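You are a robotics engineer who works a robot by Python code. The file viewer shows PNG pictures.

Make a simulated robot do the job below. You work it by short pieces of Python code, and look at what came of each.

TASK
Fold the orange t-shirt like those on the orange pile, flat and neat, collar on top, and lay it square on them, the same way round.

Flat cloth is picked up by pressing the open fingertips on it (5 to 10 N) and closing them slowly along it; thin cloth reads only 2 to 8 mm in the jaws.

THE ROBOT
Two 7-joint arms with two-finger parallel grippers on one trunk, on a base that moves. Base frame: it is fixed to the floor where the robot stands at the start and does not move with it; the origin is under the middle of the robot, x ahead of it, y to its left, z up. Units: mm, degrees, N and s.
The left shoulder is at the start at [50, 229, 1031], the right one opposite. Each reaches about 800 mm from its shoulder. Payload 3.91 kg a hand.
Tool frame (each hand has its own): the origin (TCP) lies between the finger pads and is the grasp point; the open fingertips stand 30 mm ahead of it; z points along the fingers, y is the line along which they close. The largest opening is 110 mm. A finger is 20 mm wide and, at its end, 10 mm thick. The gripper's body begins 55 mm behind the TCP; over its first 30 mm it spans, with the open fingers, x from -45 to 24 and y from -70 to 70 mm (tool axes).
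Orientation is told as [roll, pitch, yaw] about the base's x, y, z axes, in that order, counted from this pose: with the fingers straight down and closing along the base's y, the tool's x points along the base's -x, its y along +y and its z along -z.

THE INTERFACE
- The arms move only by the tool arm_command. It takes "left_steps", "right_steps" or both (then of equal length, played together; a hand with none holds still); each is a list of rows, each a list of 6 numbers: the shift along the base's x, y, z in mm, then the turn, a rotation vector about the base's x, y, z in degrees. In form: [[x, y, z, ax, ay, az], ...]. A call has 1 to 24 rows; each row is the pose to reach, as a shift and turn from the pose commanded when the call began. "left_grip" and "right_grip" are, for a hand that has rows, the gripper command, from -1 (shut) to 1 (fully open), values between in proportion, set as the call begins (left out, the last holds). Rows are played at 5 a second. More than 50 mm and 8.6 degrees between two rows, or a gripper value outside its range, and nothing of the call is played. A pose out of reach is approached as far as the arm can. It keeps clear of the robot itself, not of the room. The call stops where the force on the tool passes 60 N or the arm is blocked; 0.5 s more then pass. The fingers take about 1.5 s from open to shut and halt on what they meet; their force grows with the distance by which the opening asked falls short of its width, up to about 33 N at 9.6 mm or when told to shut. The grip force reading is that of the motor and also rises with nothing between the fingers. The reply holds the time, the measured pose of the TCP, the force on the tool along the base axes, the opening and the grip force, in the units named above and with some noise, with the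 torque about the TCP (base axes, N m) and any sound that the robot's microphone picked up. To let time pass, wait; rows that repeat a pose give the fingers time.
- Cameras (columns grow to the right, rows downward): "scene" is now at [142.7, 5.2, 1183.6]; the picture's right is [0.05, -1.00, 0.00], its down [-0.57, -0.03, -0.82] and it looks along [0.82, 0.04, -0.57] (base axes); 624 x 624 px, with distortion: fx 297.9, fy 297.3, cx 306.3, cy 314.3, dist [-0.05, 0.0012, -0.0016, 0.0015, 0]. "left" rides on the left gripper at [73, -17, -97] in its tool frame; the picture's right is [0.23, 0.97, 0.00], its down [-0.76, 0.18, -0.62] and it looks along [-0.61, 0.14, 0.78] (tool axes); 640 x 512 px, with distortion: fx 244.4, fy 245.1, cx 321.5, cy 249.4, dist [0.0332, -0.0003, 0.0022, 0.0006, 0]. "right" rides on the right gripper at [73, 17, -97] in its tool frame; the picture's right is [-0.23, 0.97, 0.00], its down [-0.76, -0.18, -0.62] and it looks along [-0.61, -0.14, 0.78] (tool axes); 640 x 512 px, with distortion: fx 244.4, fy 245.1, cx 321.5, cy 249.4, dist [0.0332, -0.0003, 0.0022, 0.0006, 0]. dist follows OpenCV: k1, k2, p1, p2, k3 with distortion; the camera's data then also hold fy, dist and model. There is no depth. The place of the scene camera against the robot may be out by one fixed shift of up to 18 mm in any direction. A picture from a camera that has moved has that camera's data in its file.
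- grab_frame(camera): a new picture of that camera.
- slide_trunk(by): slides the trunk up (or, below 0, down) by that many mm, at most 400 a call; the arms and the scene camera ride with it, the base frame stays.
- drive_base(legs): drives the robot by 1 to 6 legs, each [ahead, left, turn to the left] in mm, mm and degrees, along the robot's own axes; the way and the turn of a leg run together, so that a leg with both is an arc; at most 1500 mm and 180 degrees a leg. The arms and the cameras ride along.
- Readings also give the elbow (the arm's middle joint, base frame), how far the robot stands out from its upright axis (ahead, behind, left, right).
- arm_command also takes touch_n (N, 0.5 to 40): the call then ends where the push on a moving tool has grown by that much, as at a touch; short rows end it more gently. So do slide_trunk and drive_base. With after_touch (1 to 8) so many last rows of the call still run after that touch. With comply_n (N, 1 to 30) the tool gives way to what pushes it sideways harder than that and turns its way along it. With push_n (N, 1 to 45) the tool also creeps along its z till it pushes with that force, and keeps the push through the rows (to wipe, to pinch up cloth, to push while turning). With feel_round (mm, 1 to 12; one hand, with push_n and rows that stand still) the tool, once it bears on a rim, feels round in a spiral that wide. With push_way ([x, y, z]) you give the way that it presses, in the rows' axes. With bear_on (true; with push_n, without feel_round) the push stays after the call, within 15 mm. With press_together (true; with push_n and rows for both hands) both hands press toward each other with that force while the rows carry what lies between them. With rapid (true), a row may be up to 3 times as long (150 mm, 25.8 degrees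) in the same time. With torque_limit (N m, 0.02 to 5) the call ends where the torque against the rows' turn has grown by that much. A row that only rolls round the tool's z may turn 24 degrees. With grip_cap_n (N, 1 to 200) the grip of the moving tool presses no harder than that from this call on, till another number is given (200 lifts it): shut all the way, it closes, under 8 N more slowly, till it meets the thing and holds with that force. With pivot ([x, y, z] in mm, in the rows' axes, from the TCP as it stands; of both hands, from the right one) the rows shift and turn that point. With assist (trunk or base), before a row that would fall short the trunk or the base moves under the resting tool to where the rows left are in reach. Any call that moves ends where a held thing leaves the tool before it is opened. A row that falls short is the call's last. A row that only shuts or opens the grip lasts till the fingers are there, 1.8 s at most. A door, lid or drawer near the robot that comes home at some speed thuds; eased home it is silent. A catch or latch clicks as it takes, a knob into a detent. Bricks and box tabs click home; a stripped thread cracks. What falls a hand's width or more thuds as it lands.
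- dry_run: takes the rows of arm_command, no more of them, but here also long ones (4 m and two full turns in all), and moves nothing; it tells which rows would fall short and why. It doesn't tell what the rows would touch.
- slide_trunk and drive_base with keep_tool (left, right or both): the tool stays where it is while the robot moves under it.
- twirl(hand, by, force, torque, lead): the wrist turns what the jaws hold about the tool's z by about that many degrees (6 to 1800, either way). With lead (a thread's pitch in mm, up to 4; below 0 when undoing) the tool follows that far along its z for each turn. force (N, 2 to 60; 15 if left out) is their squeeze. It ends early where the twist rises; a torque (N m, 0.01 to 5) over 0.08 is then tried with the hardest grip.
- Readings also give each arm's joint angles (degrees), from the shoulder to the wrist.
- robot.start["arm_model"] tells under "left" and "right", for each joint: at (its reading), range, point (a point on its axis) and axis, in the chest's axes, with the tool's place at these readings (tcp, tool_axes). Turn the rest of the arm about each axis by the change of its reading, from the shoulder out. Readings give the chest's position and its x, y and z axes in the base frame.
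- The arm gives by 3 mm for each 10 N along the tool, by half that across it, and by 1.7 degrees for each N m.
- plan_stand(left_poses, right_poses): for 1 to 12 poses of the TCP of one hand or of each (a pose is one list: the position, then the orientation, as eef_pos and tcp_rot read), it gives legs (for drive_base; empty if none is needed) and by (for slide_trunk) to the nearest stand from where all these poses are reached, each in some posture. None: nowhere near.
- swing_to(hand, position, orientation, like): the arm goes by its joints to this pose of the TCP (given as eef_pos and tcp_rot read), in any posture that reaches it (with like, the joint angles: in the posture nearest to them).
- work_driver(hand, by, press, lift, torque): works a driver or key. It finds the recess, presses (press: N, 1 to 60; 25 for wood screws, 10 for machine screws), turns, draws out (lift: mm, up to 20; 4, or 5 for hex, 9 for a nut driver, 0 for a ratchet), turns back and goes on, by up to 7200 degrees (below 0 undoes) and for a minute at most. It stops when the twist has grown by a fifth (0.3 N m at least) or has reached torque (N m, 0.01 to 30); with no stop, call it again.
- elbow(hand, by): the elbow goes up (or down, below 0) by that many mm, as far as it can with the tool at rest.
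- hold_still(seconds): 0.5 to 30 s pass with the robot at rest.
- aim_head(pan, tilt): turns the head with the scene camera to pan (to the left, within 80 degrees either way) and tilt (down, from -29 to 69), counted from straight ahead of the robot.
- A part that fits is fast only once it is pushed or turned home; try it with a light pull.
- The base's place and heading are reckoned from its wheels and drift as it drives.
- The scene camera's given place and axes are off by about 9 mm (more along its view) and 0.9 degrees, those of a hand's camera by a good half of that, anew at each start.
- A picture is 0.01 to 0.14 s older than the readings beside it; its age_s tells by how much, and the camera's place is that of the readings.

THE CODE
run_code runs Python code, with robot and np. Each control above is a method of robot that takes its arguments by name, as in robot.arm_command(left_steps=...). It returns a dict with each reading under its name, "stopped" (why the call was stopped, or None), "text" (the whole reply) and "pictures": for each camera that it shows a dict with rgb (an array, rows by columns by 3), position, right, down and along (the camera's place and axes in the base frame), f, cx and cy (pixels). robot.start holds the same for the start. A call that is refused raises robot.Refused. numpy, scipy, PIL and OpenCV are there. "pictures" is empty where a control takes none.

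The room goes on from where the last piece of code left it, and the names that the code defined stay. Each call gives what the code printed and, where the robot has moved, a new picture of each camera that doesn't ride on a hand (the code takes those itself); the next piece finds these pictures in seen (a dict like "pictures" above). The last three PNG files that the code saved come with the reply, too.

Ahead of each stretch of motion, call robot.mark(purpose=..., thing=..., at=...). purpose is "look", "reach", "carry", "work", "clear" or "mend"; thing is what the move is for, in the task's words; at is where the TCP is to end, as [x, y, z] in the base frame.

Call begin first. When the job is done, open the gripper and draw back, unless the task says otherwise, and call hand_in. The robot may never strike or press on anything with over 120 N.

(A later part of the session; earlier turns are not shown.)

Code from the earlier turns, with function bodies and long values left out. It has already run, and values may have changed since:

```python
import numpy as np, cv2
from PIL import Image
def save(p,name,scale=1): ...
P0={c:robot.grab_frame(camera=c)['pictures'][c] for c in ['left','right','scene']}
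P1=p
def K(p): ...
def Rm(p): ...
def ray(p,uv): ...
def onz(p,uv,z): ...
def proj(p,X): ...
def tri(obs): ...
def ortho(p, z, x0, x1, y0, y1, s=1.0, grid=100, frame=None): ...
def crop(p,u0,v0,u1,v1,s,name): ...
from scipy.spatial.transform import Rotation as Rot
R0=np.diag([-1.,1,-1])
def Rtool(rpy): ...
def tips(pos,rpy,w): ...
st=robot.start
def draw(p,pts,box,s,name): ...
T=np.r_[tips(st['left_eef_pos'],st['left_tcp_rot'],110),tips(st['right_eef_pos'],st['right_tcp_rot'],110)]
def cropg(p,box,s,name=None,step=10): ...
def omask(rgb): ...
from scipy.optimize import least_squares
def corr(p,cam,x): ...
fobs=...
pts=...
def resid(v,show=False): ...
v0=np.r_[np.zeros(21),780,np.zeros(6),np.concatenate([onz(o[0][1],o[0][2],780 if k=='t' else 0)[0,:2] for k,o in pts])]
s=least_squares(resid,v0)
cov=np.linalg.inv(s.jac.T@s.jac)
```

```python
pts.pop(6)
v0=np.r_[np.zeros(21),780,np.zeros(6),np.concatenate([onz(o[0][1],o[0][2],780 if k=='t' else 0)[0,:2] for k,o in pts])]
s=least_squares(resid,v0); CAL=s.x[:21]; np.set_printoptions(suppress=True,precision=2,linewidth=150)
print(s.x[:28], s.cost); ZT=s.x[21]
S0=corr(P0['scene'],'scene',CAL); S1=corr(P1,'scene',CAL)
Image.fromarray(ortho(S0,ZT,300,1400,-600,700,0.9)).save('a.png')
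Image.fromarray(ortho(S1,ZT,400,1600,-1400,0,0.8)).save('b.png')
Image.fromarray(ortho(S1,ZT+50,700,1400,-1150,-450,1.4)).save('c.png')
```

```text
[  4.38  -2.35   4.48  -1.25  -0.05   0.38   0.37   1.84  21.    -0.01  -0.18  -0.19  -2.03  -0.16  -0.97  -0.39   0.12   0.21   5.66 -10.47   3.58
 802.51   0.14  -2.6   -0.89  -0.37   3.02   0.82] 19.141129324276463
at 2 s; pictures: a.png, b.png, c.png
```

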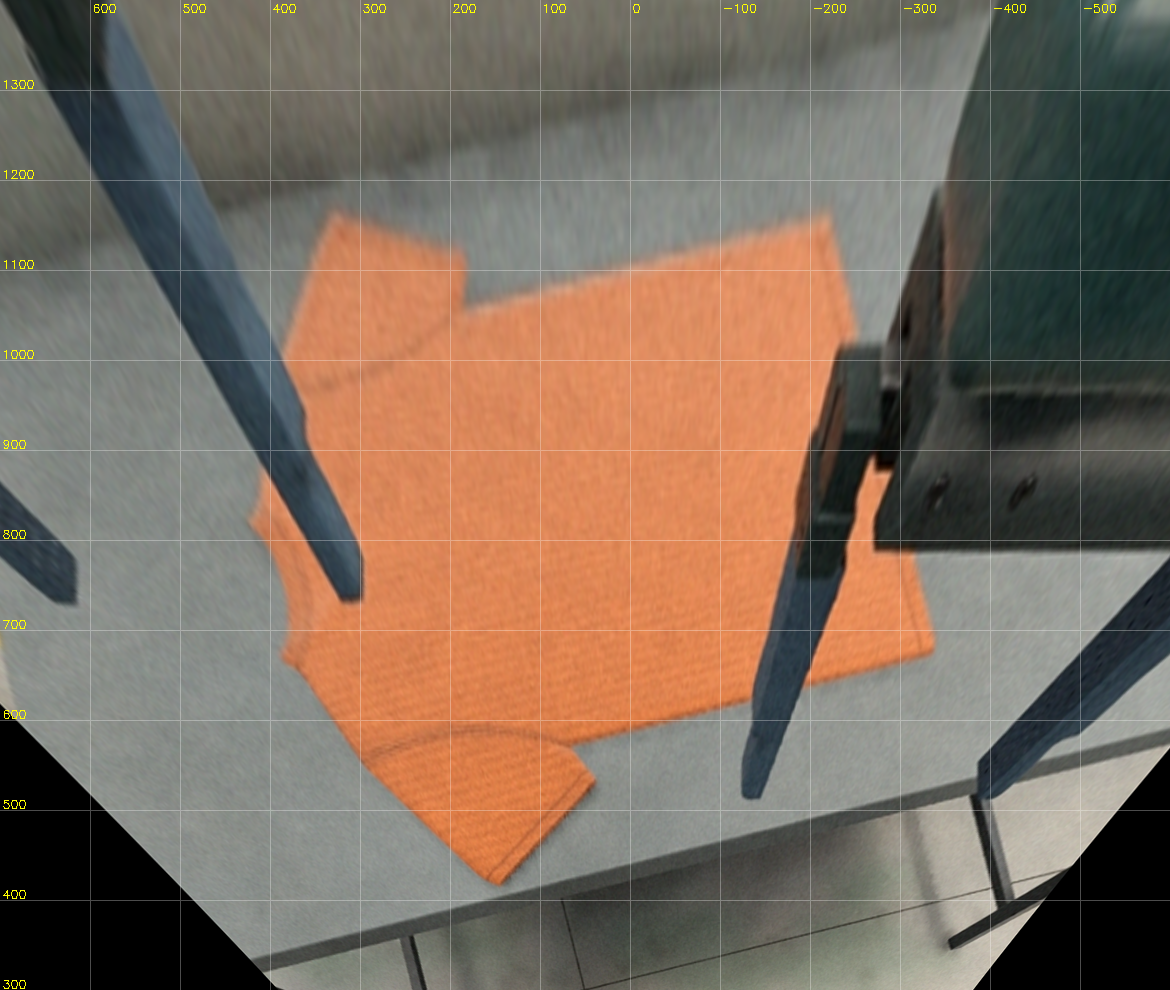

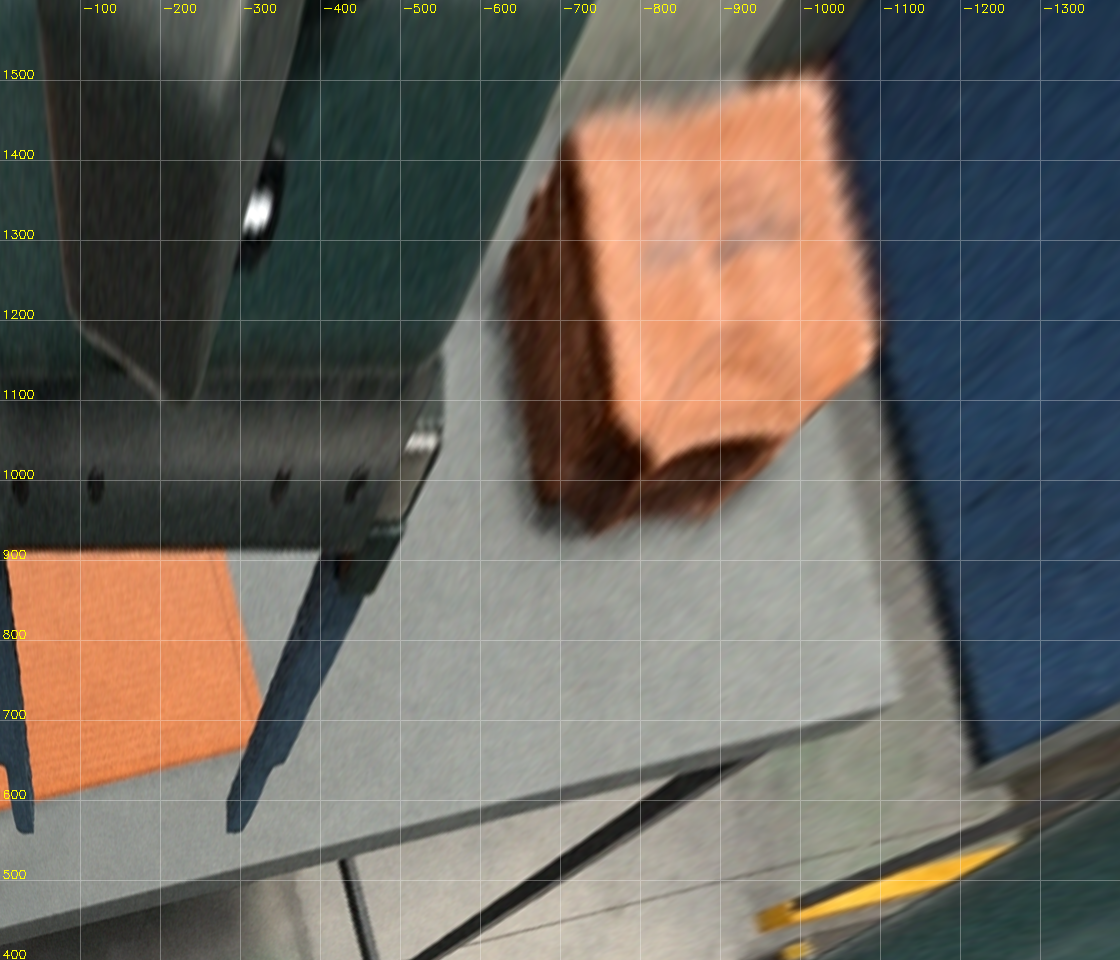

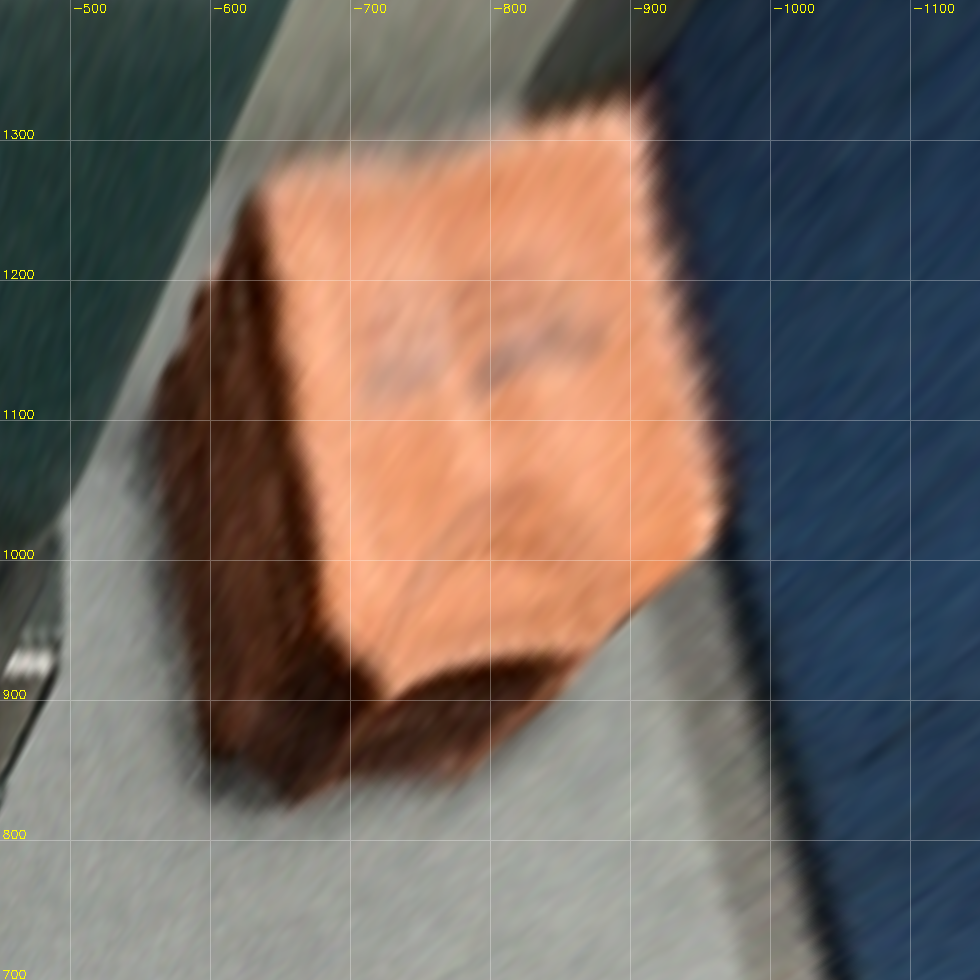

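```python
# table edge
g=cv2.GaussianBlur(P0['scene']['rgb'].astype(np.float32).mean(-1),(0,0),0.7)
E=[]
for u in range(10,615,15):
    v0_=int(462-(u/624)*100); col=g[v0_-12:v0_+14,u]; d=np.diff(col); i=np.argmin(d); E.append((u,v0_-12+i+.5))
W=onz(S0,E,ZT); c=np.polyfit(W[:,1],W[:,0],1); res=W[:,0]-np.polyval(c,W[:,1]); ok=abs(res)<2*np.median(abs(res))+1
c=np.polyfit(W[ok,1],W[ok,0],1); print(c,res.round(0)); TH=np.degrees(np.arctan(-c[0])); print('heading',TH)
RT=Rot.from_euler('z',TH,degrees=True).as_matrix()
def t2b(X): return np.array(X,float)@RT.T
def b2t(X): return np.array(X,float)@RT
print('edge u',b2t(W[ok])[:,0].mean())
print('left end',b2t(onz(S0,[(0,338),(88,252)],ZT)))
print('right corner',b2t(onz(S1,[(381,234),(302,218)],ZT)))
print('feet',b2t(onz(S0,[(120,598),(578,486)],0)),b2t(onz(S1,[(350,379)],0)))
print('legs top/bar',b2t(onz(S0,[(95,570),(124,460),(600,450),(535,394)],150)))
for u in (600,700,800,900,1000,1050,1100,1200):
  for pitch in (0,-35):
    L=list(t2b([u,50,ZT+30]))+[0,pitch,TH]; Rr=list(t2b([u,-470,ZT+30]))+[0,pitch,TH]
    try:
        r=robot.plan_stand(left_poses=[L],right_poses=[Rr]); print(u,pitch,r['text'])
    except Exception as e: print(u,pitch,e)
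```

```text
[ -0.25 440.65] [ -0.   0.   1.   1.   1.  -0.  -0.  -0.  -0.  -0.  -1.  -1.   1.   0.  -0.  -1.   1.  -0.  -1.   0.  -0.   1.  -0.   1.  -0.   0.  -1.  -0.   0.
   1.  -0.   0.   0.   1.   1. -14.  10.  -1.  -1.   1.   1.]
heading 14.122951367518281
edge u 427.33098694698447
left end [[ 745.02  512.13  802.51]
 [1246.56  516.6   802.51]]
right corner [[  425.92 -1256.63   802.51]
 [  804.59 -1277.67   802.51]]
feet [[  468.1    461.81     0.  ]
 [  469.84 -1224.82     0.  ]] [[  469.13 -1227.32     0.  ]]
legs top/bar [[  504.28   485.14   150.  ]
 [  848.51   491.69   150.  ]
 [  520.31 -1291.03   150.  ]
 [  823.4  -1262.89   150.  ]]
600 0 legs: [[225.0, 0.0, 0.0]]
by: 0.0
600 -35 legs: [[75.0, 0.0, 0.0]]
by: 0.0
700 0 legs: [[225.0, 0.0, 0.0], [0.0, 0.0, 15.0]]
by: 0.0
700 -35 legs: [[150.0, -75.0, 0.0]]
by: 0.0
800 0 legs: [[300.0, 0.0, 0.0], [0.0, 0.0, 15.0]]
by: 0.0
800 -35 legs: [[225.0, 0.0, 0.0], [0.0, 0.0, 15.0]]
by: 0.0
900 0 legs: [[300.0, 0.0, 0.0], [0.0, 0.0, 15.0]]
by: 0.0
900 -35 legs: [[300.0, 0.0, 0.0], [0.0, 0.0, 15.0]]
by: 0.0
1000 0 legs: None
by: None
1000 -35 legs: [[300.0, 0.0, 0.0], [0.0, 0.0, 15.0]]
by: 0.0
1050 0 legs: None
by: None
1050 -35 legs: None
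by: None
1100 0 legs: None
by: None
1100 -35 legs: None
by: None
1200 0 legs: None
by: None
1200 -35 legs: None
by: None
at 2 s; pictures: scene
```

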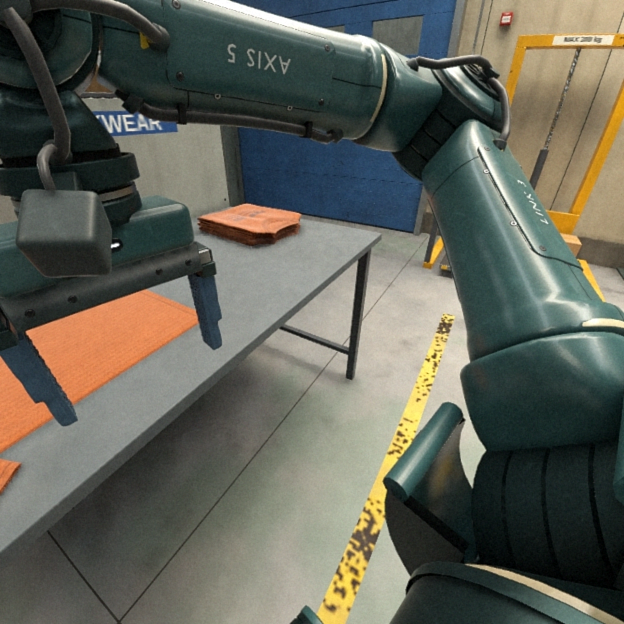

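```python
def orthoT(p,z,u0,u1,v0,v1,s=1.0,grid=100): return ortho(p,z,u0,u1,v0,v1,s,grid,frame=t2b)
names=dict(n_tip=(209.8,428),n_cuff=(289,375.3),n_pit=(275,360),n_sh=(154,360.5),n_neck=(139.5,324.8),f_neck=(155,291.5),f_tip=(226,245.5),f_cuff=(263.3,250.5),f_pit=(257,258),f_hem=(381,249.5),n_hem=(468.7,333.3))
for k,v in names.items(): print(k,b2t(onz(S0,v,ZT+2))[0].round(0))
Image.fromarray(orthoT(S0,ZT+2,400,1300,-600,400,1.1,50)).save('a.png')
AM=robot.start['arm_model']
def fk(h,q):
    m=AM[h]; R=np.eye(3); t=np.zeros(3); P=[]
    for a,p,q0,qq in zip(m['axis'],m['point'],m['at'],q):
        a=np.array(a);a=a/np.linalg.norm(a);p=np.array(p); P.append(R@p+t)
        Ri=Rot.from_rotvec(a*np.radians(qq-q0)).as_matrix()
        t=R@(p-Ri@p)+t; R=R@Ri
    return R@np.array(m['tcp'])+t, R@np.array(m['tool_axes']).T, P
def ik(h,pos,R,q0=None,w=0.02):
    m=AM[h]; rg=np.array(m['range']); q0=np.array(m['at'] if q0 is None else q0,float)
    def f(q):
        p,Rq,_=fk(h,q)
        return np.r_[p-pos,np.degrees(Rot.from_matrix(Rq@R.T).as_rotvec())*4,(q-q0)*w]
    s=least_squares(f,np.clip(q0,rg[:,0]+3.1,rg[:,1]-3.1),bounds=(rg[:,0]+3,rg[:,1]-3))
    return s.x,np.linalg.norm(s.fun[:3]),np.linalg.norm(s.fun[3:6])/4
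for pitch in (0,-20,-35):
  for x in (250,400,500,600,650,700,750):
    q,e,er=ik('left',np.array([x,260,ZT+30-1031]),Rtool([0,pitch,0])); print(pitch,x,q.round(0),round(e,1),round(er,1),fk('left',q)[2][3].round(0))
```

```text
n_tip [438.  39. 805.]
n_cuff [524. -93. 805.]
n_pit [569. -73. 805.]
n_sh [609. 153. 805.]
n_neck [738. 212. 805.]
f_neck [893. 211. 805.]
f_tip [1202.   33.  805.]
f_cuff [1128.  -95.  805.]
f_pit [1066.  -69.  805.]
f_hem [1063. -498.  805.]
n_hem [ 572. -490.  805.]
0 250 [  93.   77.  -96.  141.  -87.   89. -116.] 23.1 4.8 [139. 527.   3.]
0 400 [ 118.   57. -126.  117.  -82.   73. -126.] 0.0 0.0 [215. 481.  75.]
0 500 [ 112.   44. -123.   92.  -75.   73. -139.] 0.0 0.0 [270. 434.  76.]
0 600 [ 103.   29. -119.   59.  -68.   77. -156.] 0.0 0.0 [325. 364.  53.]
0 650 [  94.   16. -110.   29.  -72.   84. -169.] 0.1 0.0 [352. 298.  14.]
0 700 [  90.   13.  -92.   22.  -90.   84. -169.] 26.3 5.9 [357. 279.  -3.]
0 750 [  89.   11.  -94.   18.  -90.   77. -169.] 55.0 11.8 [358. 266.  -4.]
-20 250 [  67.   81.  -69.  141.  -99.   85. -121.] 61.9 12.6 [114. 532. -20.]
-20 400 [ 118.   66. -126.  131. -107.   67. -112.] 0.0 0.0 [179. 506.  55.]
-20 500 [ 114.   53. -125.  109.  -98.   60. -122.] 0.0 0.0 [237. 466.  72.]
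-20 600 [ 109.   39. -123.   82.  -86.   56. -138.] 0.0 0.0 [291. 412.  69.]
-20 650 [ 104.   31. -121.   65.  -79.   57. -148.] 0.0 0.0 [318. 376.  56.]
-20 700 [  98.   21. -119.   41.  -71.   60. -162.] 0.0 0.0 [345. 322.  29.]
-20 750 [  89.   13.  -96.   21.  -90.   64. -169.] 18.3 3.9 [357. 277.  -9.]
-35 250 [  54.   92.  -63.  141. -107.   63. -130.] 91.0 17.5 [ 59. 539.   4.]
-35 400 [ 113.   72. -125.  140. -132.   65. -101.] 0.0 0.0 [157. 519.  32.]
-35 500 [ 110.   59. -122.  119. -123.   56. -108.] 0.0 0.0 [216. 487.  48.]
-35 600 [ 107.   46. -123.   94. -111.   47. -119.] 0.0 0.0 [271. 439.  58.]
-35 650 [ 106.   38. -124.   80. -101.   43. -128.] 0.0 0.0 [298. 406.  58.]
-35 700 [ 102.   29. -124.   62.  -89.   41. -142.] 0.0 0.0 [324. 367.  46.]
-35 750 [  94.   18. -120.   35.  -75.   44. -161.] 0.0 0.0 [350. 310.  13.]
at 2 s; pictures: a.png
```

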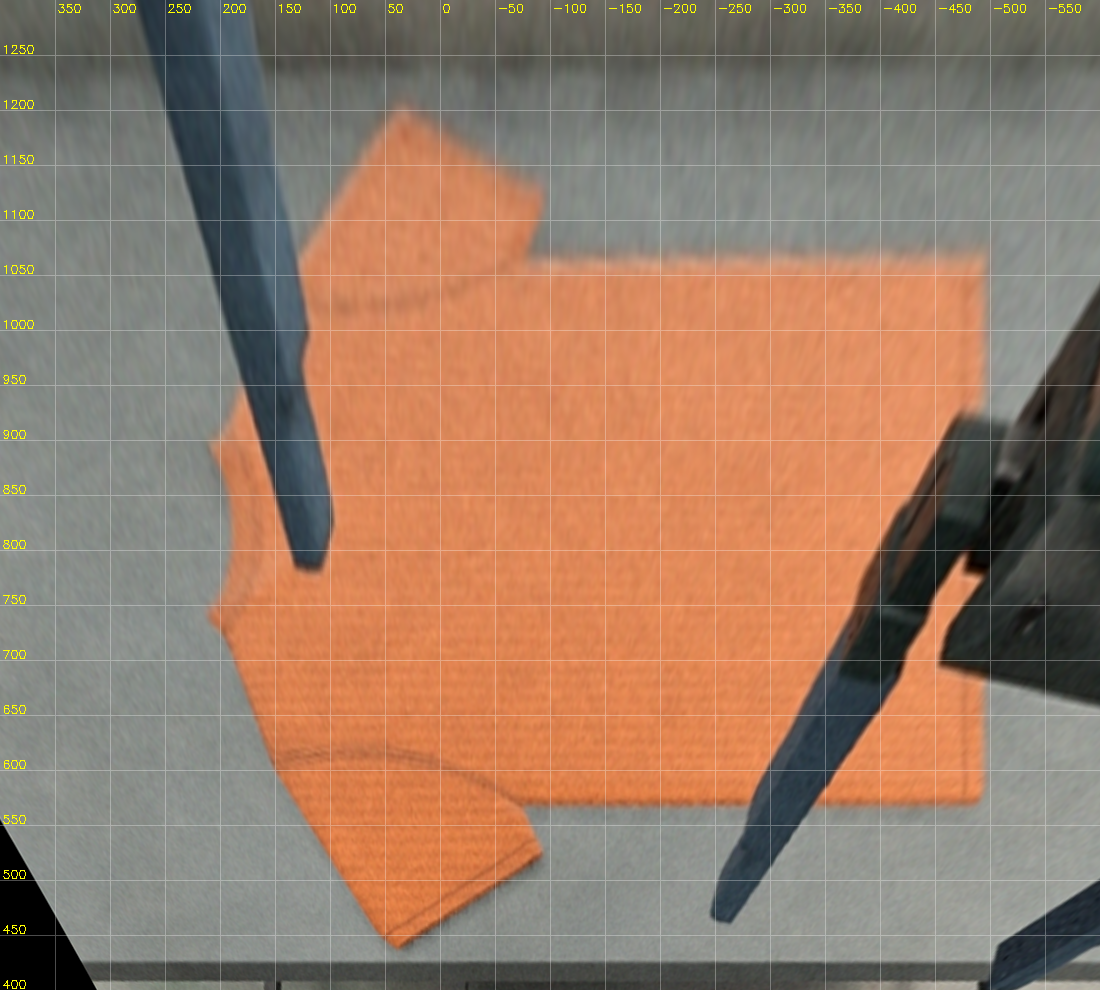

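```python
for up in (80,130,180,230):
  q=None
  for x,z in ((300,1000),(230,ZT+30),(200,ZT+30),(170,ZT+30),(300,950),(420,1020),(550,900),(600,ZT+35),(620,ZT+35),(640,ZT+35)):
    q,e,er=ik('left',np.array([x,255,z-1031-up]),Rtool([0,0,0]),q); print(up,x,round(z),q.round(0),round(e,1),round(er,1),(fk('left',q)[2][3]+[0,0,1031+up]).round(0))
# how close does the planner stand
for u in (905,920,935,950,965,980):
    L=list(t2b([u,229,ZT+30]))+[0,0,TH]; Rr=list(t2b([u,-229,ZT+30]))+[0,0,TH]
    r=robot.plan_stand(left_poses=[L],right_poses=[Rr]); print(u,r['text'].replace('\n',' '))
```

```text
80 300 1000 [ 133.   70. -118.  136.  -71.   89. -117.] 0.0 0.0 [ 147.  514. 1189.]
80 230 833 [  78.   75. -104.  141. -107.   78. -113.] 24.6 4.8 [ 144.  524. 1087.]
80 200 833 [  42.   76.  -68.  141. -108.   85. -116.] 41.1 8.1 [ 118.  525. 1047.]
80 170 833 [  18.   75.  -45.  141. -109.   89. -120.] 57.1 11.2 [  92.  524. 1024.]
80 300 950 [  49.   64.  -38.  139.  -90.  112. -113.] 0.0 0.0 [ 171.  503. 1028.]
80 420 1020 [  83.   54.  -62.  110.  -86.  112. -125.] 0.0 0.0 [ 244.  471. 1096.]
80 550 900 [  77.   40.  -72.   77. -102.   97. -145.] 0.0 0.0 [ 296.  412. 1060.]
80 600 838 [  74.   30.  -75.   56. -105.   88. -155.] 0.0 0.0 [ 320.  365. 1041.]
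80 620 838 [  76.   25.  -75.   46. -105.   88. -160.] 0.0 0.0 [ 332.  341. 1046.]
80 640 838 [  78.   18.  -75.   33. -105.   86. -166.] 0.0 0.0 [ 345.  307. 1053.]
130 300 1000 [ 127.   70. -123.  139.  -80.   83. -116.] 0.0 0.0 [ 153.  515. 1225.]
130 230 833 [  88.   71. -127.  141. -121.   67. -104.] 8.9 1.5 [ 163.  518. 1144.]
130 200 833 [  55.   76.  -95.  141. -123.   74. -110.] 24.9 4.2 [ 127.  525. 1104.]
130 170 833 [  20.   76.  -63.  141. -126.   78. -115.] 40.3 6.6 [  91.  525. 1075.]
130 300 950 [  47.   68.  -48.  139.  -99.  102. -116.] 0.0 0.0 [ 153.  511. 1082.]
130 420 1020 [  68.   53.  -54.  112.  -95.  112. -126.] 0.0 0.0 [ 239.  468. 1099.]
130 550 900 [  67.   37.  -64.   76. -111.   96. -147.] 0.0 0.0 [ 289.  403. 1067.]
130 600 838 [  67.   26.  -67.   52. -114.   86. -158.] 0.0 0.0 [ 316.  350. 1055.]
130 620 838 [  69.   21.  -67.   41. -114.   85. -163.] 0.0 0.0 [ 329.  323. 1063.]
130 640 838 [  77.   15.  -90.   26.  -93.   77. -169.] 1.1 0.2 [ 347.  290. 1093.]
180 300 1000 [ 120.   69. -128.  139.  -90.   76. -114.] 0.0 0.0 [ 164.  513. 1263.]
180 230 833 [  87.   65. -138.  137. -133.   59.  -95.] 0.0 0.0 [ 194.  503. 1188.]
180 200 833 [  84.   67. -140.  141. -139.   61.  -91.] 0.0 0.0 [ 181.  509. 1182.]
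180 170 833 [  63.   73. -122.  141. -142.   65.  -97.] 13.5 1.6 [ 142.  520. 1153.]
180 300 950 [  86.   72. -103.  137. -103.   80. -113.] 0.0 0.0 [ 165.  517. 1198.]
180 420 1020 [  94.   59.  -95.  113.  -89.   88. -126.] 0.0 0.0 [ 226.  485. 1222.]
180 550 900 [  81.   38.  -98.   73.  -93.   75. -145.] 0.0 0.0 [ 302.  406. 1169.]
180 600 838 [  74.   24.  -97.   44.  -91.   70. -159.] 0.0 0.0 [ 329.  338. 1129.]
180 620 838 [  74.   17.  -96.   30.  -89.   71. -166.] 0.0 0.0 [ 339.  302. 1124.]
180 640 838 [  73.   14.  -94.   23.  -90.   71. -169.] 7.9 1.8 [ 343.  282. 1122.]
230 300 1000 [ 112.   67. -132.  137. -100.   69. -111.] 0.0 0.0 [ 181.  508. 1300.]
230 230 833 [  78.   59. -137.  129. -139.   54.  -91.] 0.0 0.0 [ 212.  489. 1210.]
230 200 833 [  74.   61. -138.  132. -146.   56.  -87.] 0.0 0.0 [ 200.  495. 1204.]
230 170 833 [  71.   63. -139.  135. -152.   58.  -84.] 0.0 0.0 [ 188.  500. 1196.]
230 300 950 [  94.   67. -123.  133. -110.   68. -110.] 0.0 0.0 [ 188.  507. 1260.]
230 420 1020 [ 101.   57. -113.  112.  -90.   75. -126.] 0.0 0.0 [ 234.  478. 1288.]
230 550 900 [  82.   34. -111.   68.  -86.   64. -146.] 0.0 0.0 [ 313.  389. 1218.]
230 600 838 [  71.   17. -106.   31.  -81.   63. -166.] 0.0 0.0 [ 334.  303. 1159.]
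230 620 838 [  69.   13.  -95.   23.  -90.   66. -169.] 6.7 1.5 [ 334.  281. 1147.]
230 640 838 [  69.   12.  -95.   20.  -90.   64. -169.] 17.4 3.7 [ 336.  273. 1149.]
905 legs: [[300.0, 0.0, 0.0], [0.0, 0.0, 15.0]] by: 0.0
920 legs: None by: None
935 legs: None by: None
950 legs: None by: None
965 legs: None by: None
980 legs: None by: None
at 2 s; pictures: scene
```

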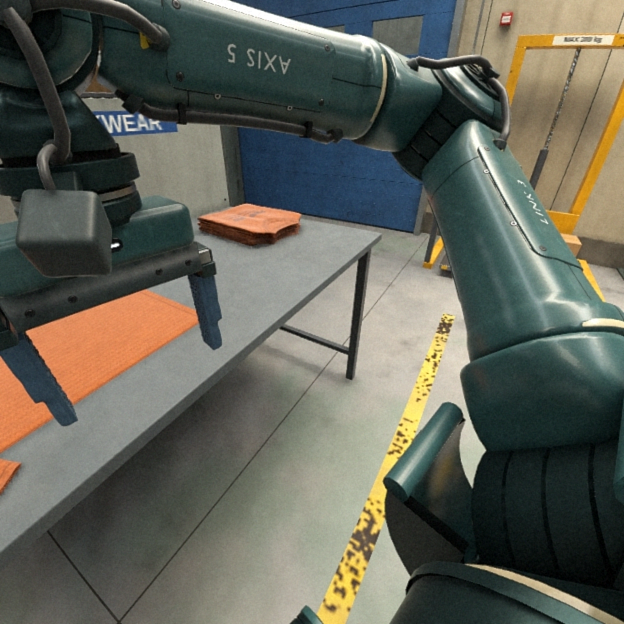

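```python
def shot(cam='scene'):
    p=robot.grab_frame(camera=cam)['pictures'][cam]
    return p
def C(p,cam='scene',head=None):
    # corrected camera; the fixed shift rides with the robot
    x=CAL.copy()
    h=p.get('heading',0) if head is None else head
    x[18:21]=Rot.from_euler('z',h,degrees=True).apply(x[18:21])
    return corr(p,cam,x)
def state():
    return robot.grab_frame(camera='scene')
def snap(cam='scene'):
    r=robot.grab_frame(camera=cam); p=r['pictures'][cam]; p['heading']=ST['robot x, y, heading'][2]; p['cam']=cam; p['st']=ST
    return p
def brief(r):
    global ST
    ST=r
    print('t',r['time_s'],'stopped',r['stopped'])
    for h in ('left','right'):
        print(' ',h,b2t(r[h+'_eef_pos']).round(1),np.round(np.array(r[h+'_tcp_rot'])-[0,0,TH],1),'F',r[h+'_ft_force'],'w',r[h+'_width'],'gf',r[h+'_gripper_force'],r[h+'_joint angles'])
    b=r['robot x, y, heading']; print('  base',b2t([b[0],b[1],0]).round(1)[:2],round(b[2]-TH,1),'chest z',r['chest position'][2],'out',r['stands out'])
def leg_to(u,v,hd,frm=None):
    b=ST['robot x, y, heading'] if frm is None else frm
    d=t2b([u,v,0])-[b[0],b[1],0]; th=TH+hd-b[2]
    d=Rot.from_euler('z',-(b[2]+th/2),degrees=True).apply(d)/np.sinc(np.radians(th/2)/np.pi)
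    return [float(d[0]),float(d[1]),float(th)]
robot.mark(purpose="reach",thing="orange t-shirt",at=[float(a) for a in t2b([473,35,ZT+30])])
r=robot.slide_trunk(by=170); brief(r); P2=snap()
lg=leg_to(268,-220,0); print(lg)
r=robot.drive_base(legs=[lg]); brief(r); print(r['text']); P3=snap()
save(P2,'a.png',1.5); save(P3,'b.png',1.5)
```

```text
t 4.2 stopped None
  left [ 411.    75.5 1242.1] [  0.   -0.5 -13.7] F [0.0, 0.0, -0.2] w 109.9 gf 0.0 [139.4, 41.5, -108.1, 104.4, -51.9, 97.0, -120.2]
  right [ 286.7 -205.9 1209.8] [ -0.1  -0.3 -14.2] F [-0.1, 0.0, -0.1] w 109.9 gf 0.1 [127.7, 40.5, -92.2, 116.3, -54.6, 97.1, -102.4]
  base [-2.3  1.7] -14.0 chest z 1200.2 out [430.0, 300.0, 490.0, 470.0]
[296.1324162607994, -187.5340275342146, 14.022951367518282]
t 6.4 stopped None
  left [ 645.9  -46.2 1242.4] [ 0.1 -0.4  1.3] F [0.4, 0.0, -0.1] w 109.9 gf 0.1 [139.4, 41.5, -108.1, 104.3, -51.8, 97.1, -120.3]
  right [ 598.5 -350.5 1209.9] [-0.1 -0.2  0.7] F [0.4, 0.0, -0.1] w 109.9 gf 0.0 [127.7, 40.5, -92.2, 116.3, -54.6, 97.1, -102.4]
  base [ 268.4 -225.5] 1.0 chest z 1200.4 out [430.0, 300.0, 490.0, 470.0]
time_s: 6.4
left_eef_pos: [637.7, 112.8, 1242.4]
left_tcp_rot: [0.1, -0.4, 15.4]
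left_ft_force: [0.4, 0.0, -0.1]
left_torque: [0.0, 0.04, 0.0]
left_width: 109.9
left_gripper_force: 0.1
left_joint angles: [139.4, 41.5, -108.1, 104.3, -51.8, 97.1, -120.3]
left_elbow: [412.0, 308.0, 1382.0]
right_eef_pos: [665.9, -193.9, 1209.9]
right_tcp_rot: [-0.1, -0.2, 14.8]
right_ft_force: [0.4, 0.0, -0.1]
right_torque: [0.0, 0.04, -0.01]
right_width: 109.9
right_gripper_force: 0.0
right_joint angles: [127.7, 40.5, -92.2, 116.3, -54.6, 97.1, -102.4]
right_elbow: [660.1, -489.9, 1351.9]
trunk travel left (down, up): [-420.0, 83.0]
robot x, y, heading: [315.3, -153.2, 15.1]
stands out: [430.0, 300.0, 490.0, 470.0]
chest position: [315.6, -153.1, 1200.4]
chest axes: [[0.966, 0.2586, -0.0014], [-0.2586, 0.966, 0.0007], [0.0015, -0.0003, 1.0]]
head pan, tilt: [-45.0, 35.0]
at 6 s; pictures: scene, a.png, b.png
```

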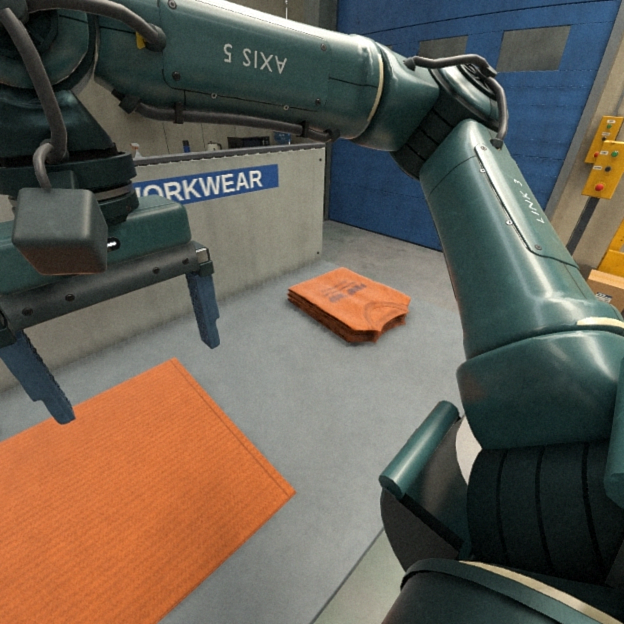

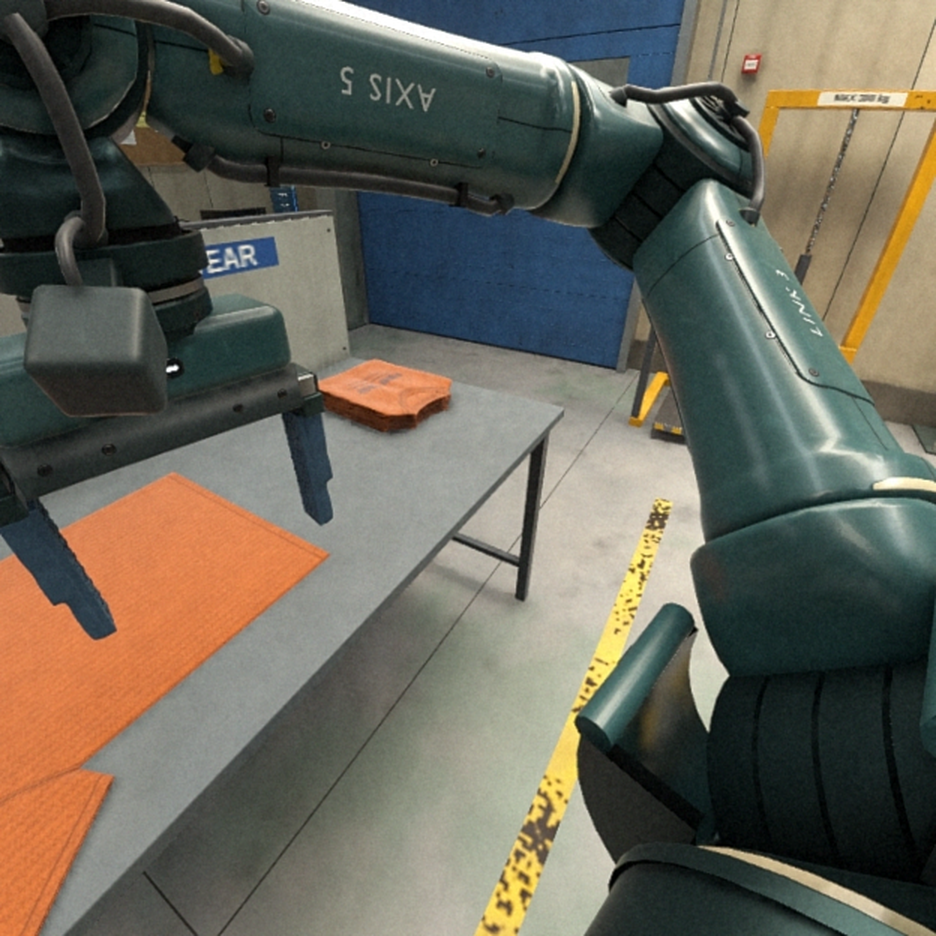

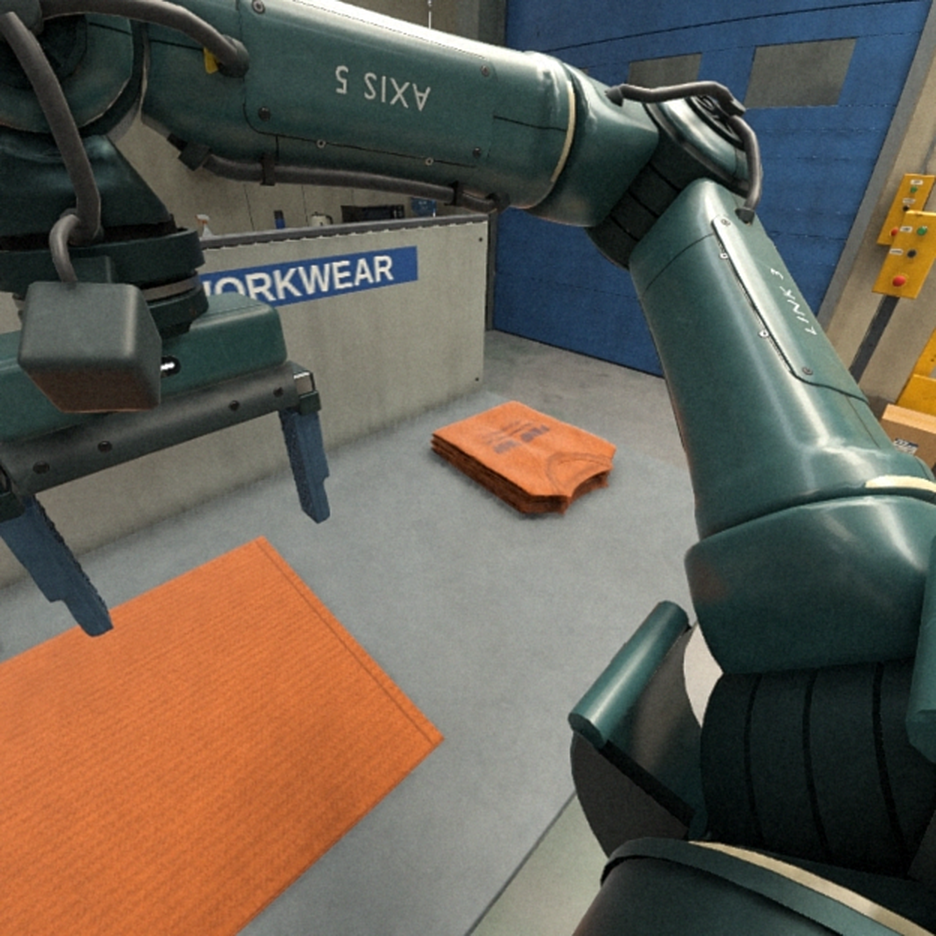

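```python
def avg(cam='scene',n=6):
    ps=[snap(cam) for i in range(n)]
    p=dict(ps[-1]); p['rgb']=np.clip(np.mean([q['rgb'].astype(float) for q in ps],0)+.5,0,255).astype(np.uint8); return p
P3b=avg()
for p in (P2,P3,P3b):
    st=p['st']; Rc=np.array(st['chest axes']); print((p['position']-np.array(st['chest position']))@Rc.T, (Rm(p)@Rc.T)[2]*100,p['age_s'])
cropg(P3b,(275,255,425,355),7,'a.png')
Image.fromarray(orthoT(C(P3b),ZT+45,600,1200,-1300,-800,1.8,50)).save('b.png')
Image.fromarray(orthoT(C(P3b),ZT+2,400,1300,-1300,-200,1.0,50)).save('c.png')
```

```text
[109.48 -80.1  152.71] [ 57.93 -57.9  -57.37] 0.056
[109.26 -80.13 152.5 ] [ 57.92 -57.89 -57.4 ] 0.03
[109.26 -80.13 152.5 ] [ 57.92 -57.89 -57.4 ] 0.03
at 6 s; pictures: a.png, b.png, c.png
```

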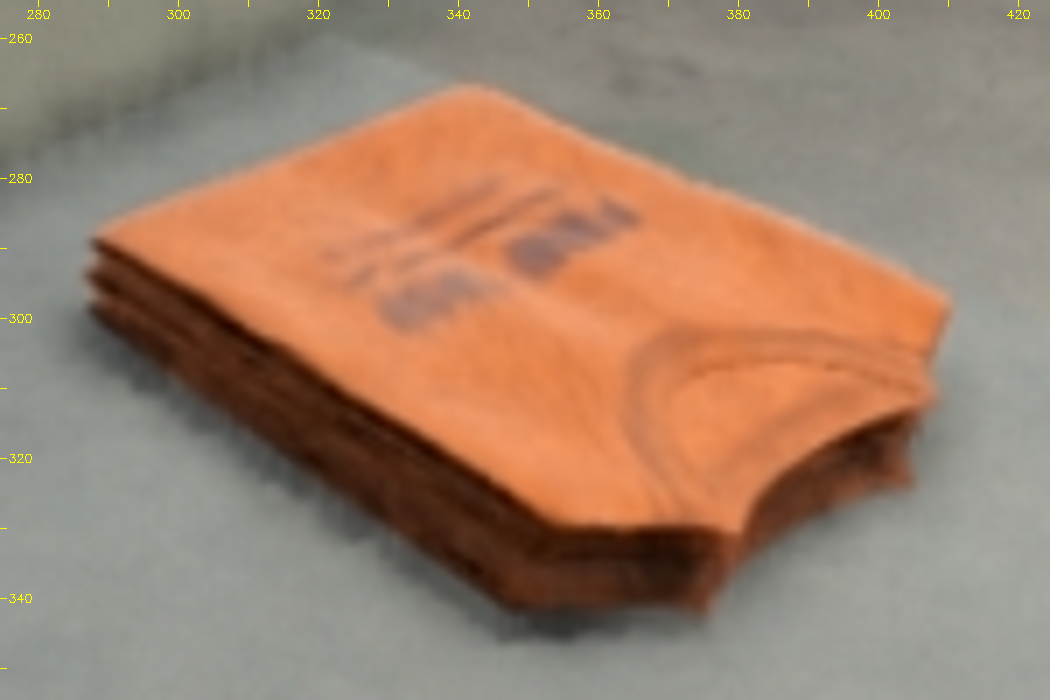

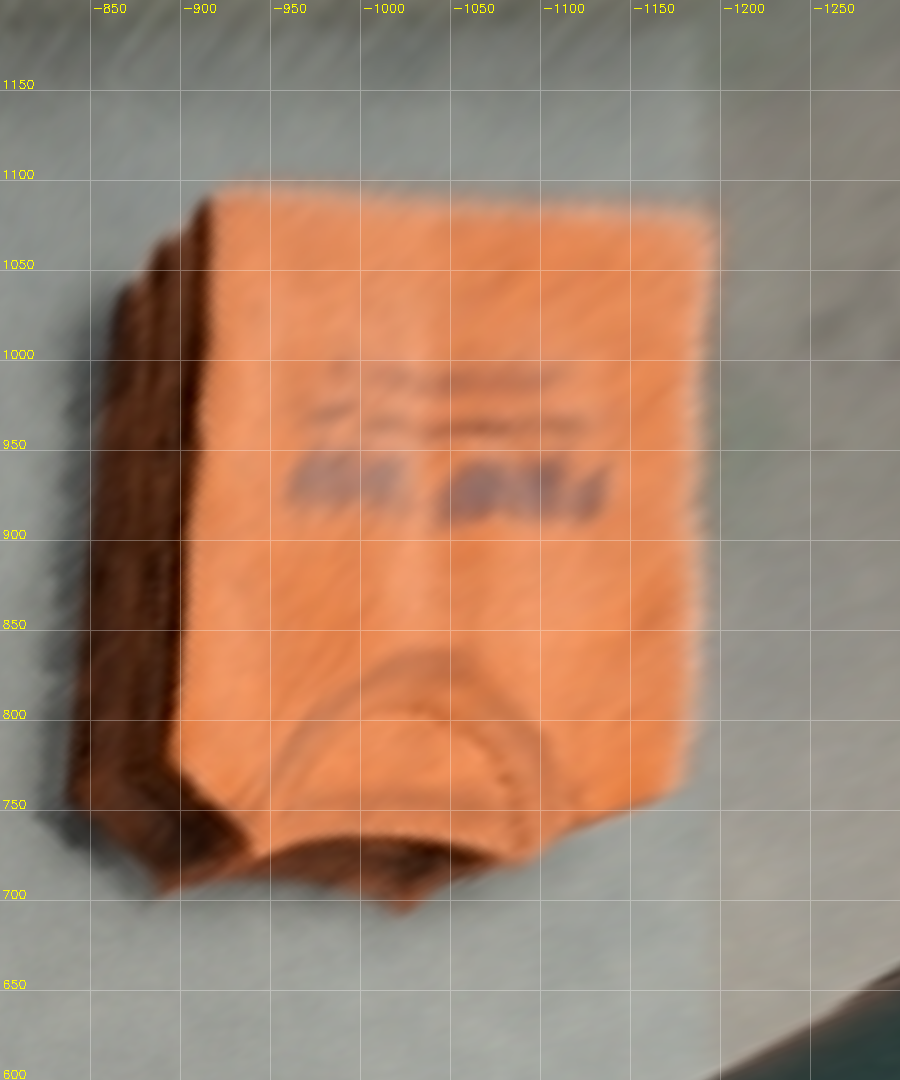

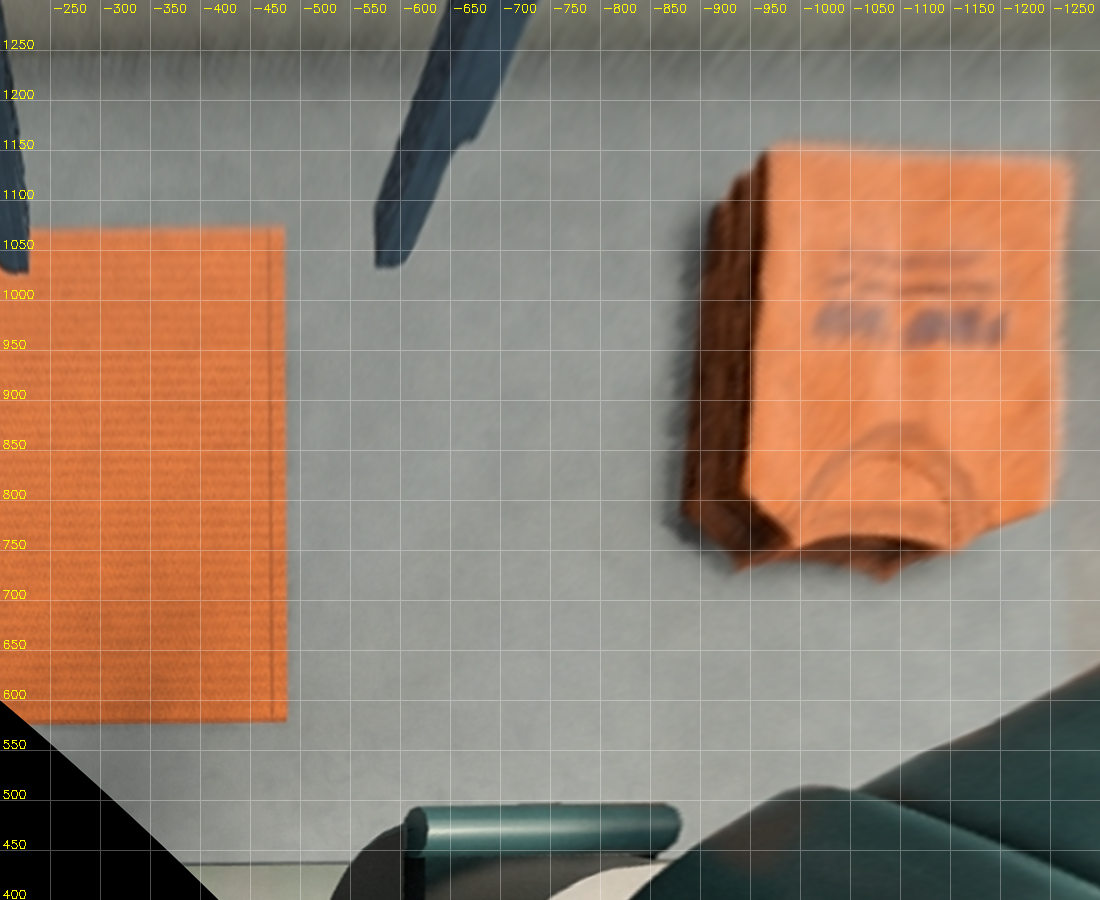

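```python
from scipy.spatial.transform import Slerp
from scipy.interpolate import PchipInterpolator
def RotT(rpy): return Rot.from_matrix(RT)*Rot.from_euler('xyz',rpy,degrees=True)
def cur(h): return np.array(ST[h+'_eef_pos'],float),Rot.from_euler('xyz',ST[h+'_tcp_rot'],degrees=True)
def curT(h):
    p,R=cur(h); return b2t(p),(Rot.from_matrix(RT).inv()*R).as_euler('xyz',degrees=True)
def path(h,way,n,ease=True):
    """way: list of (u,v,z,roll,pitch,yaw) in the table frame; returns n absolute poses"""
    p0,R_=cur(h)
    P=np.array([p0]+[t2b(w[:3]) for w in way]); Rs=Rot.concatenate([R_]+[RotT(w[3:6]) for w in way])
    d=np.linalg.norm(np.diff(P,axis=0),axis=1); a=np.degrees((Rs[1:]*Rs[:-1].inv()).magnitude())
    s=np.r_[0,np.cumsum(np.maximum(np.maximum(d,a*5),1e-3))]; s/=s[-1]
    t=np.arange(1,n+1)/n
    if ease: t=0.55*t+0.45*(3*t**2-2*t**3)
    t=np.clip(t,0,1)
    return PchipInterpolator(s,P)(t),Slerp(s,Rs)(t)
def torows(h,P,Rs):
    p0,R_=cur(h)
    return np.c_[P-p0,np.degrees((Rs*R_.inv()).as_rotvec())]
def rowsok(rows,mm,dg=8.3):
    r=np.r_[np.zeros((1,6)),rows]; R=Rot.from_rotvec(np.radians(r[:,3:]))
    return np.linalg.norm(np.diff(r[:,:3],axis=0),axis=1).max()<=mm and np.degrees((R[1:]*R[:-1].inv()).magnitude()).max()<=dg
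def plan(L=None,R=None,mm=45,nmin=2,ease=True):
    for n in range(nmin,200):
        out={h+'_steps':torows(h,*path(h,w,n,ease)) for h,w in (('left',L),('right',R)) if w is not None}
        if all(rowsok(r,mm) for r in out.values()): return {k:v.round(2).tolist() for k,v in out.items()}
def gr(w): return float(np.clip(w/55-1,-1,1))
def dry(pl):
    r=robot.dry_run(**pl); print('rows',len(next(iter(pl.values()))),r['text']); return r
def go(pl,**kw):
    r=robot.arm_command(**pl,**kw); brief(r); return r
def mark(purpose,thing,at): robot.mark(purpose=purpose,thing=thing,at=[float(a) for a in t2b(at[:3])])
pl=plan(L=[(500,25,1050,0,0,0),(482,38,ZT+100,0,0,0)],R=[(597,-445,1030,0,0,0),(595,-458,ZT+100,0,0,0)])
dry(pl)
```

```text
rows 11 left hand would fall short: row 6, 7, 8, 9, 10, 11 (row 6: joint 4 at its end (1 is at the shoulder); short by 35.0 mm and 0.0 degrees; the last pose is in reach with the trunk moved by 50.0 mm; with assist the robot looks for a place from which the rows are in reach)
at 6 s; pictures: scene
```

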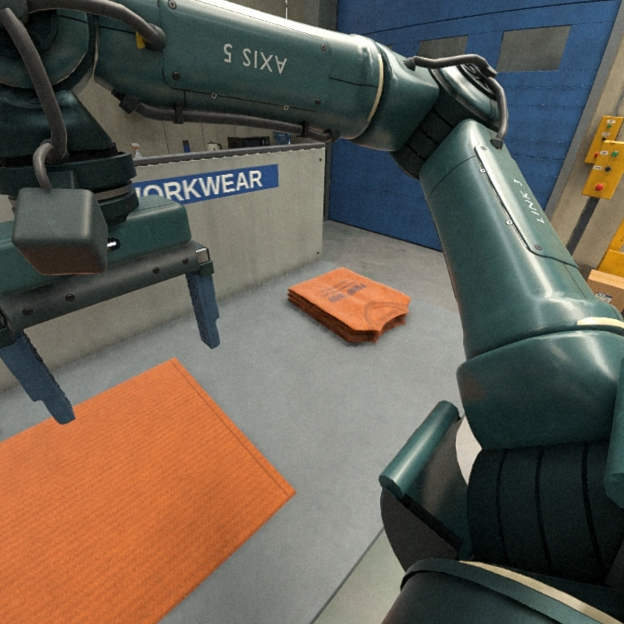

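```python
mark("look","orange t-shirt",(646,-46,1242))
r=robot.aim_head(pan=0,tilt=62); brief(r)
P4=avg(); PL=avg('left',3); PR=avg('right',3)
Image.fromarray(orthoT(C(P4),ZT+2,380,1250,-600,350,1.1,50)).save('a.png')
Image.fromarray(np.vstack([orthoT(C(PL,'left'),ZT+2,380,900,-600,350,1.1,50),orthoT(C(PR,'right'),ZT+2,380,900,-600,350,1.1,50)])).save('b.png')
for zz in (100,80,60):
  pl=plan(L=[(560,20,1050,0,0,0),(520,32,950,0,0,0),(488,38,ZT+zz,0,0,0)],R=[(597,-445,1030,0,0,0),(595,-458,ZT+zz,0,0,0)])
  dry(pl)
dry(plan(L=[(560,20,1050,0,0,0),(520,32,950,0,0,0),(488,38,ZT+70,0,0,0),(475,35,ZT+30,0,0,0),(560,35,ZT+140,0,0,0),(676,35,ZT+200,0,0,0),(885,35,ZT+40,0,0,0)],mm=100))
```

```text
t 7.9 stopped None
  left [ 644.7  -45.6 1243. ] [ 0.1 -0.5  1.3] F [0.0, 0.2, 0.0] w 109.9 gf 0.0 [139.4, 41.5, -108.1, 104.3, -51.8, 97.1, -120.3]
  right [ 597.2 -349.8 1210.5] [-0.1 -0.3  0.7] F [0.0, 0.0, -0.1] w 109.9 gf 0.1 [127.7, 40.5, -92.2, 116.3, -54.6, 97.1, -102.4]
  base [ 268.3 -225.5] 1.0 chest z 1200.7 out [430.0, 300.0, 490.0, 470.0]
rows 11 left hand would fall short: row 8, 9, 10, 11 (row 8: joint 4 at its end (1 is at the shoulder); short by 11.0 mm and 0.0 degrees; the last pose is in reach with the trunk moved by 50.0 mm; with assist the robot looks for a place from which the rows are in reach)
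rows 11 left hand would fall short: row 8, 9, 10, 11 (row 8: joint 4 at its end (1 is at the shoulder); short by 30.0 mm and 0.0 degrees; the last pose is in reach with the trunk moved by 50.0 mm; with assist the robot looks for a place from which the rows are in reach)
rows 12 left hand would fall short: row 8, 9, 10, 11, 12 (row 8: joint 4 at its end (1 is at the shoulder); short by 17.0 mm and 0.0 degrees; another posture of the arm reaches the last pose; with assist the robot looks for a place from which the rows are in reach)
rows 15 left hand would fall short: row 5, 6, 7 (row 5: joint 4 at its end (1 is at the shoulder); short by 13.0 mm and 0.0 degrees; another posture of the arm reaches the last pose; with assist the robot looks for a place from which the rows are in reach)
at 8 s; pictures: scene, a.png, b.png
```

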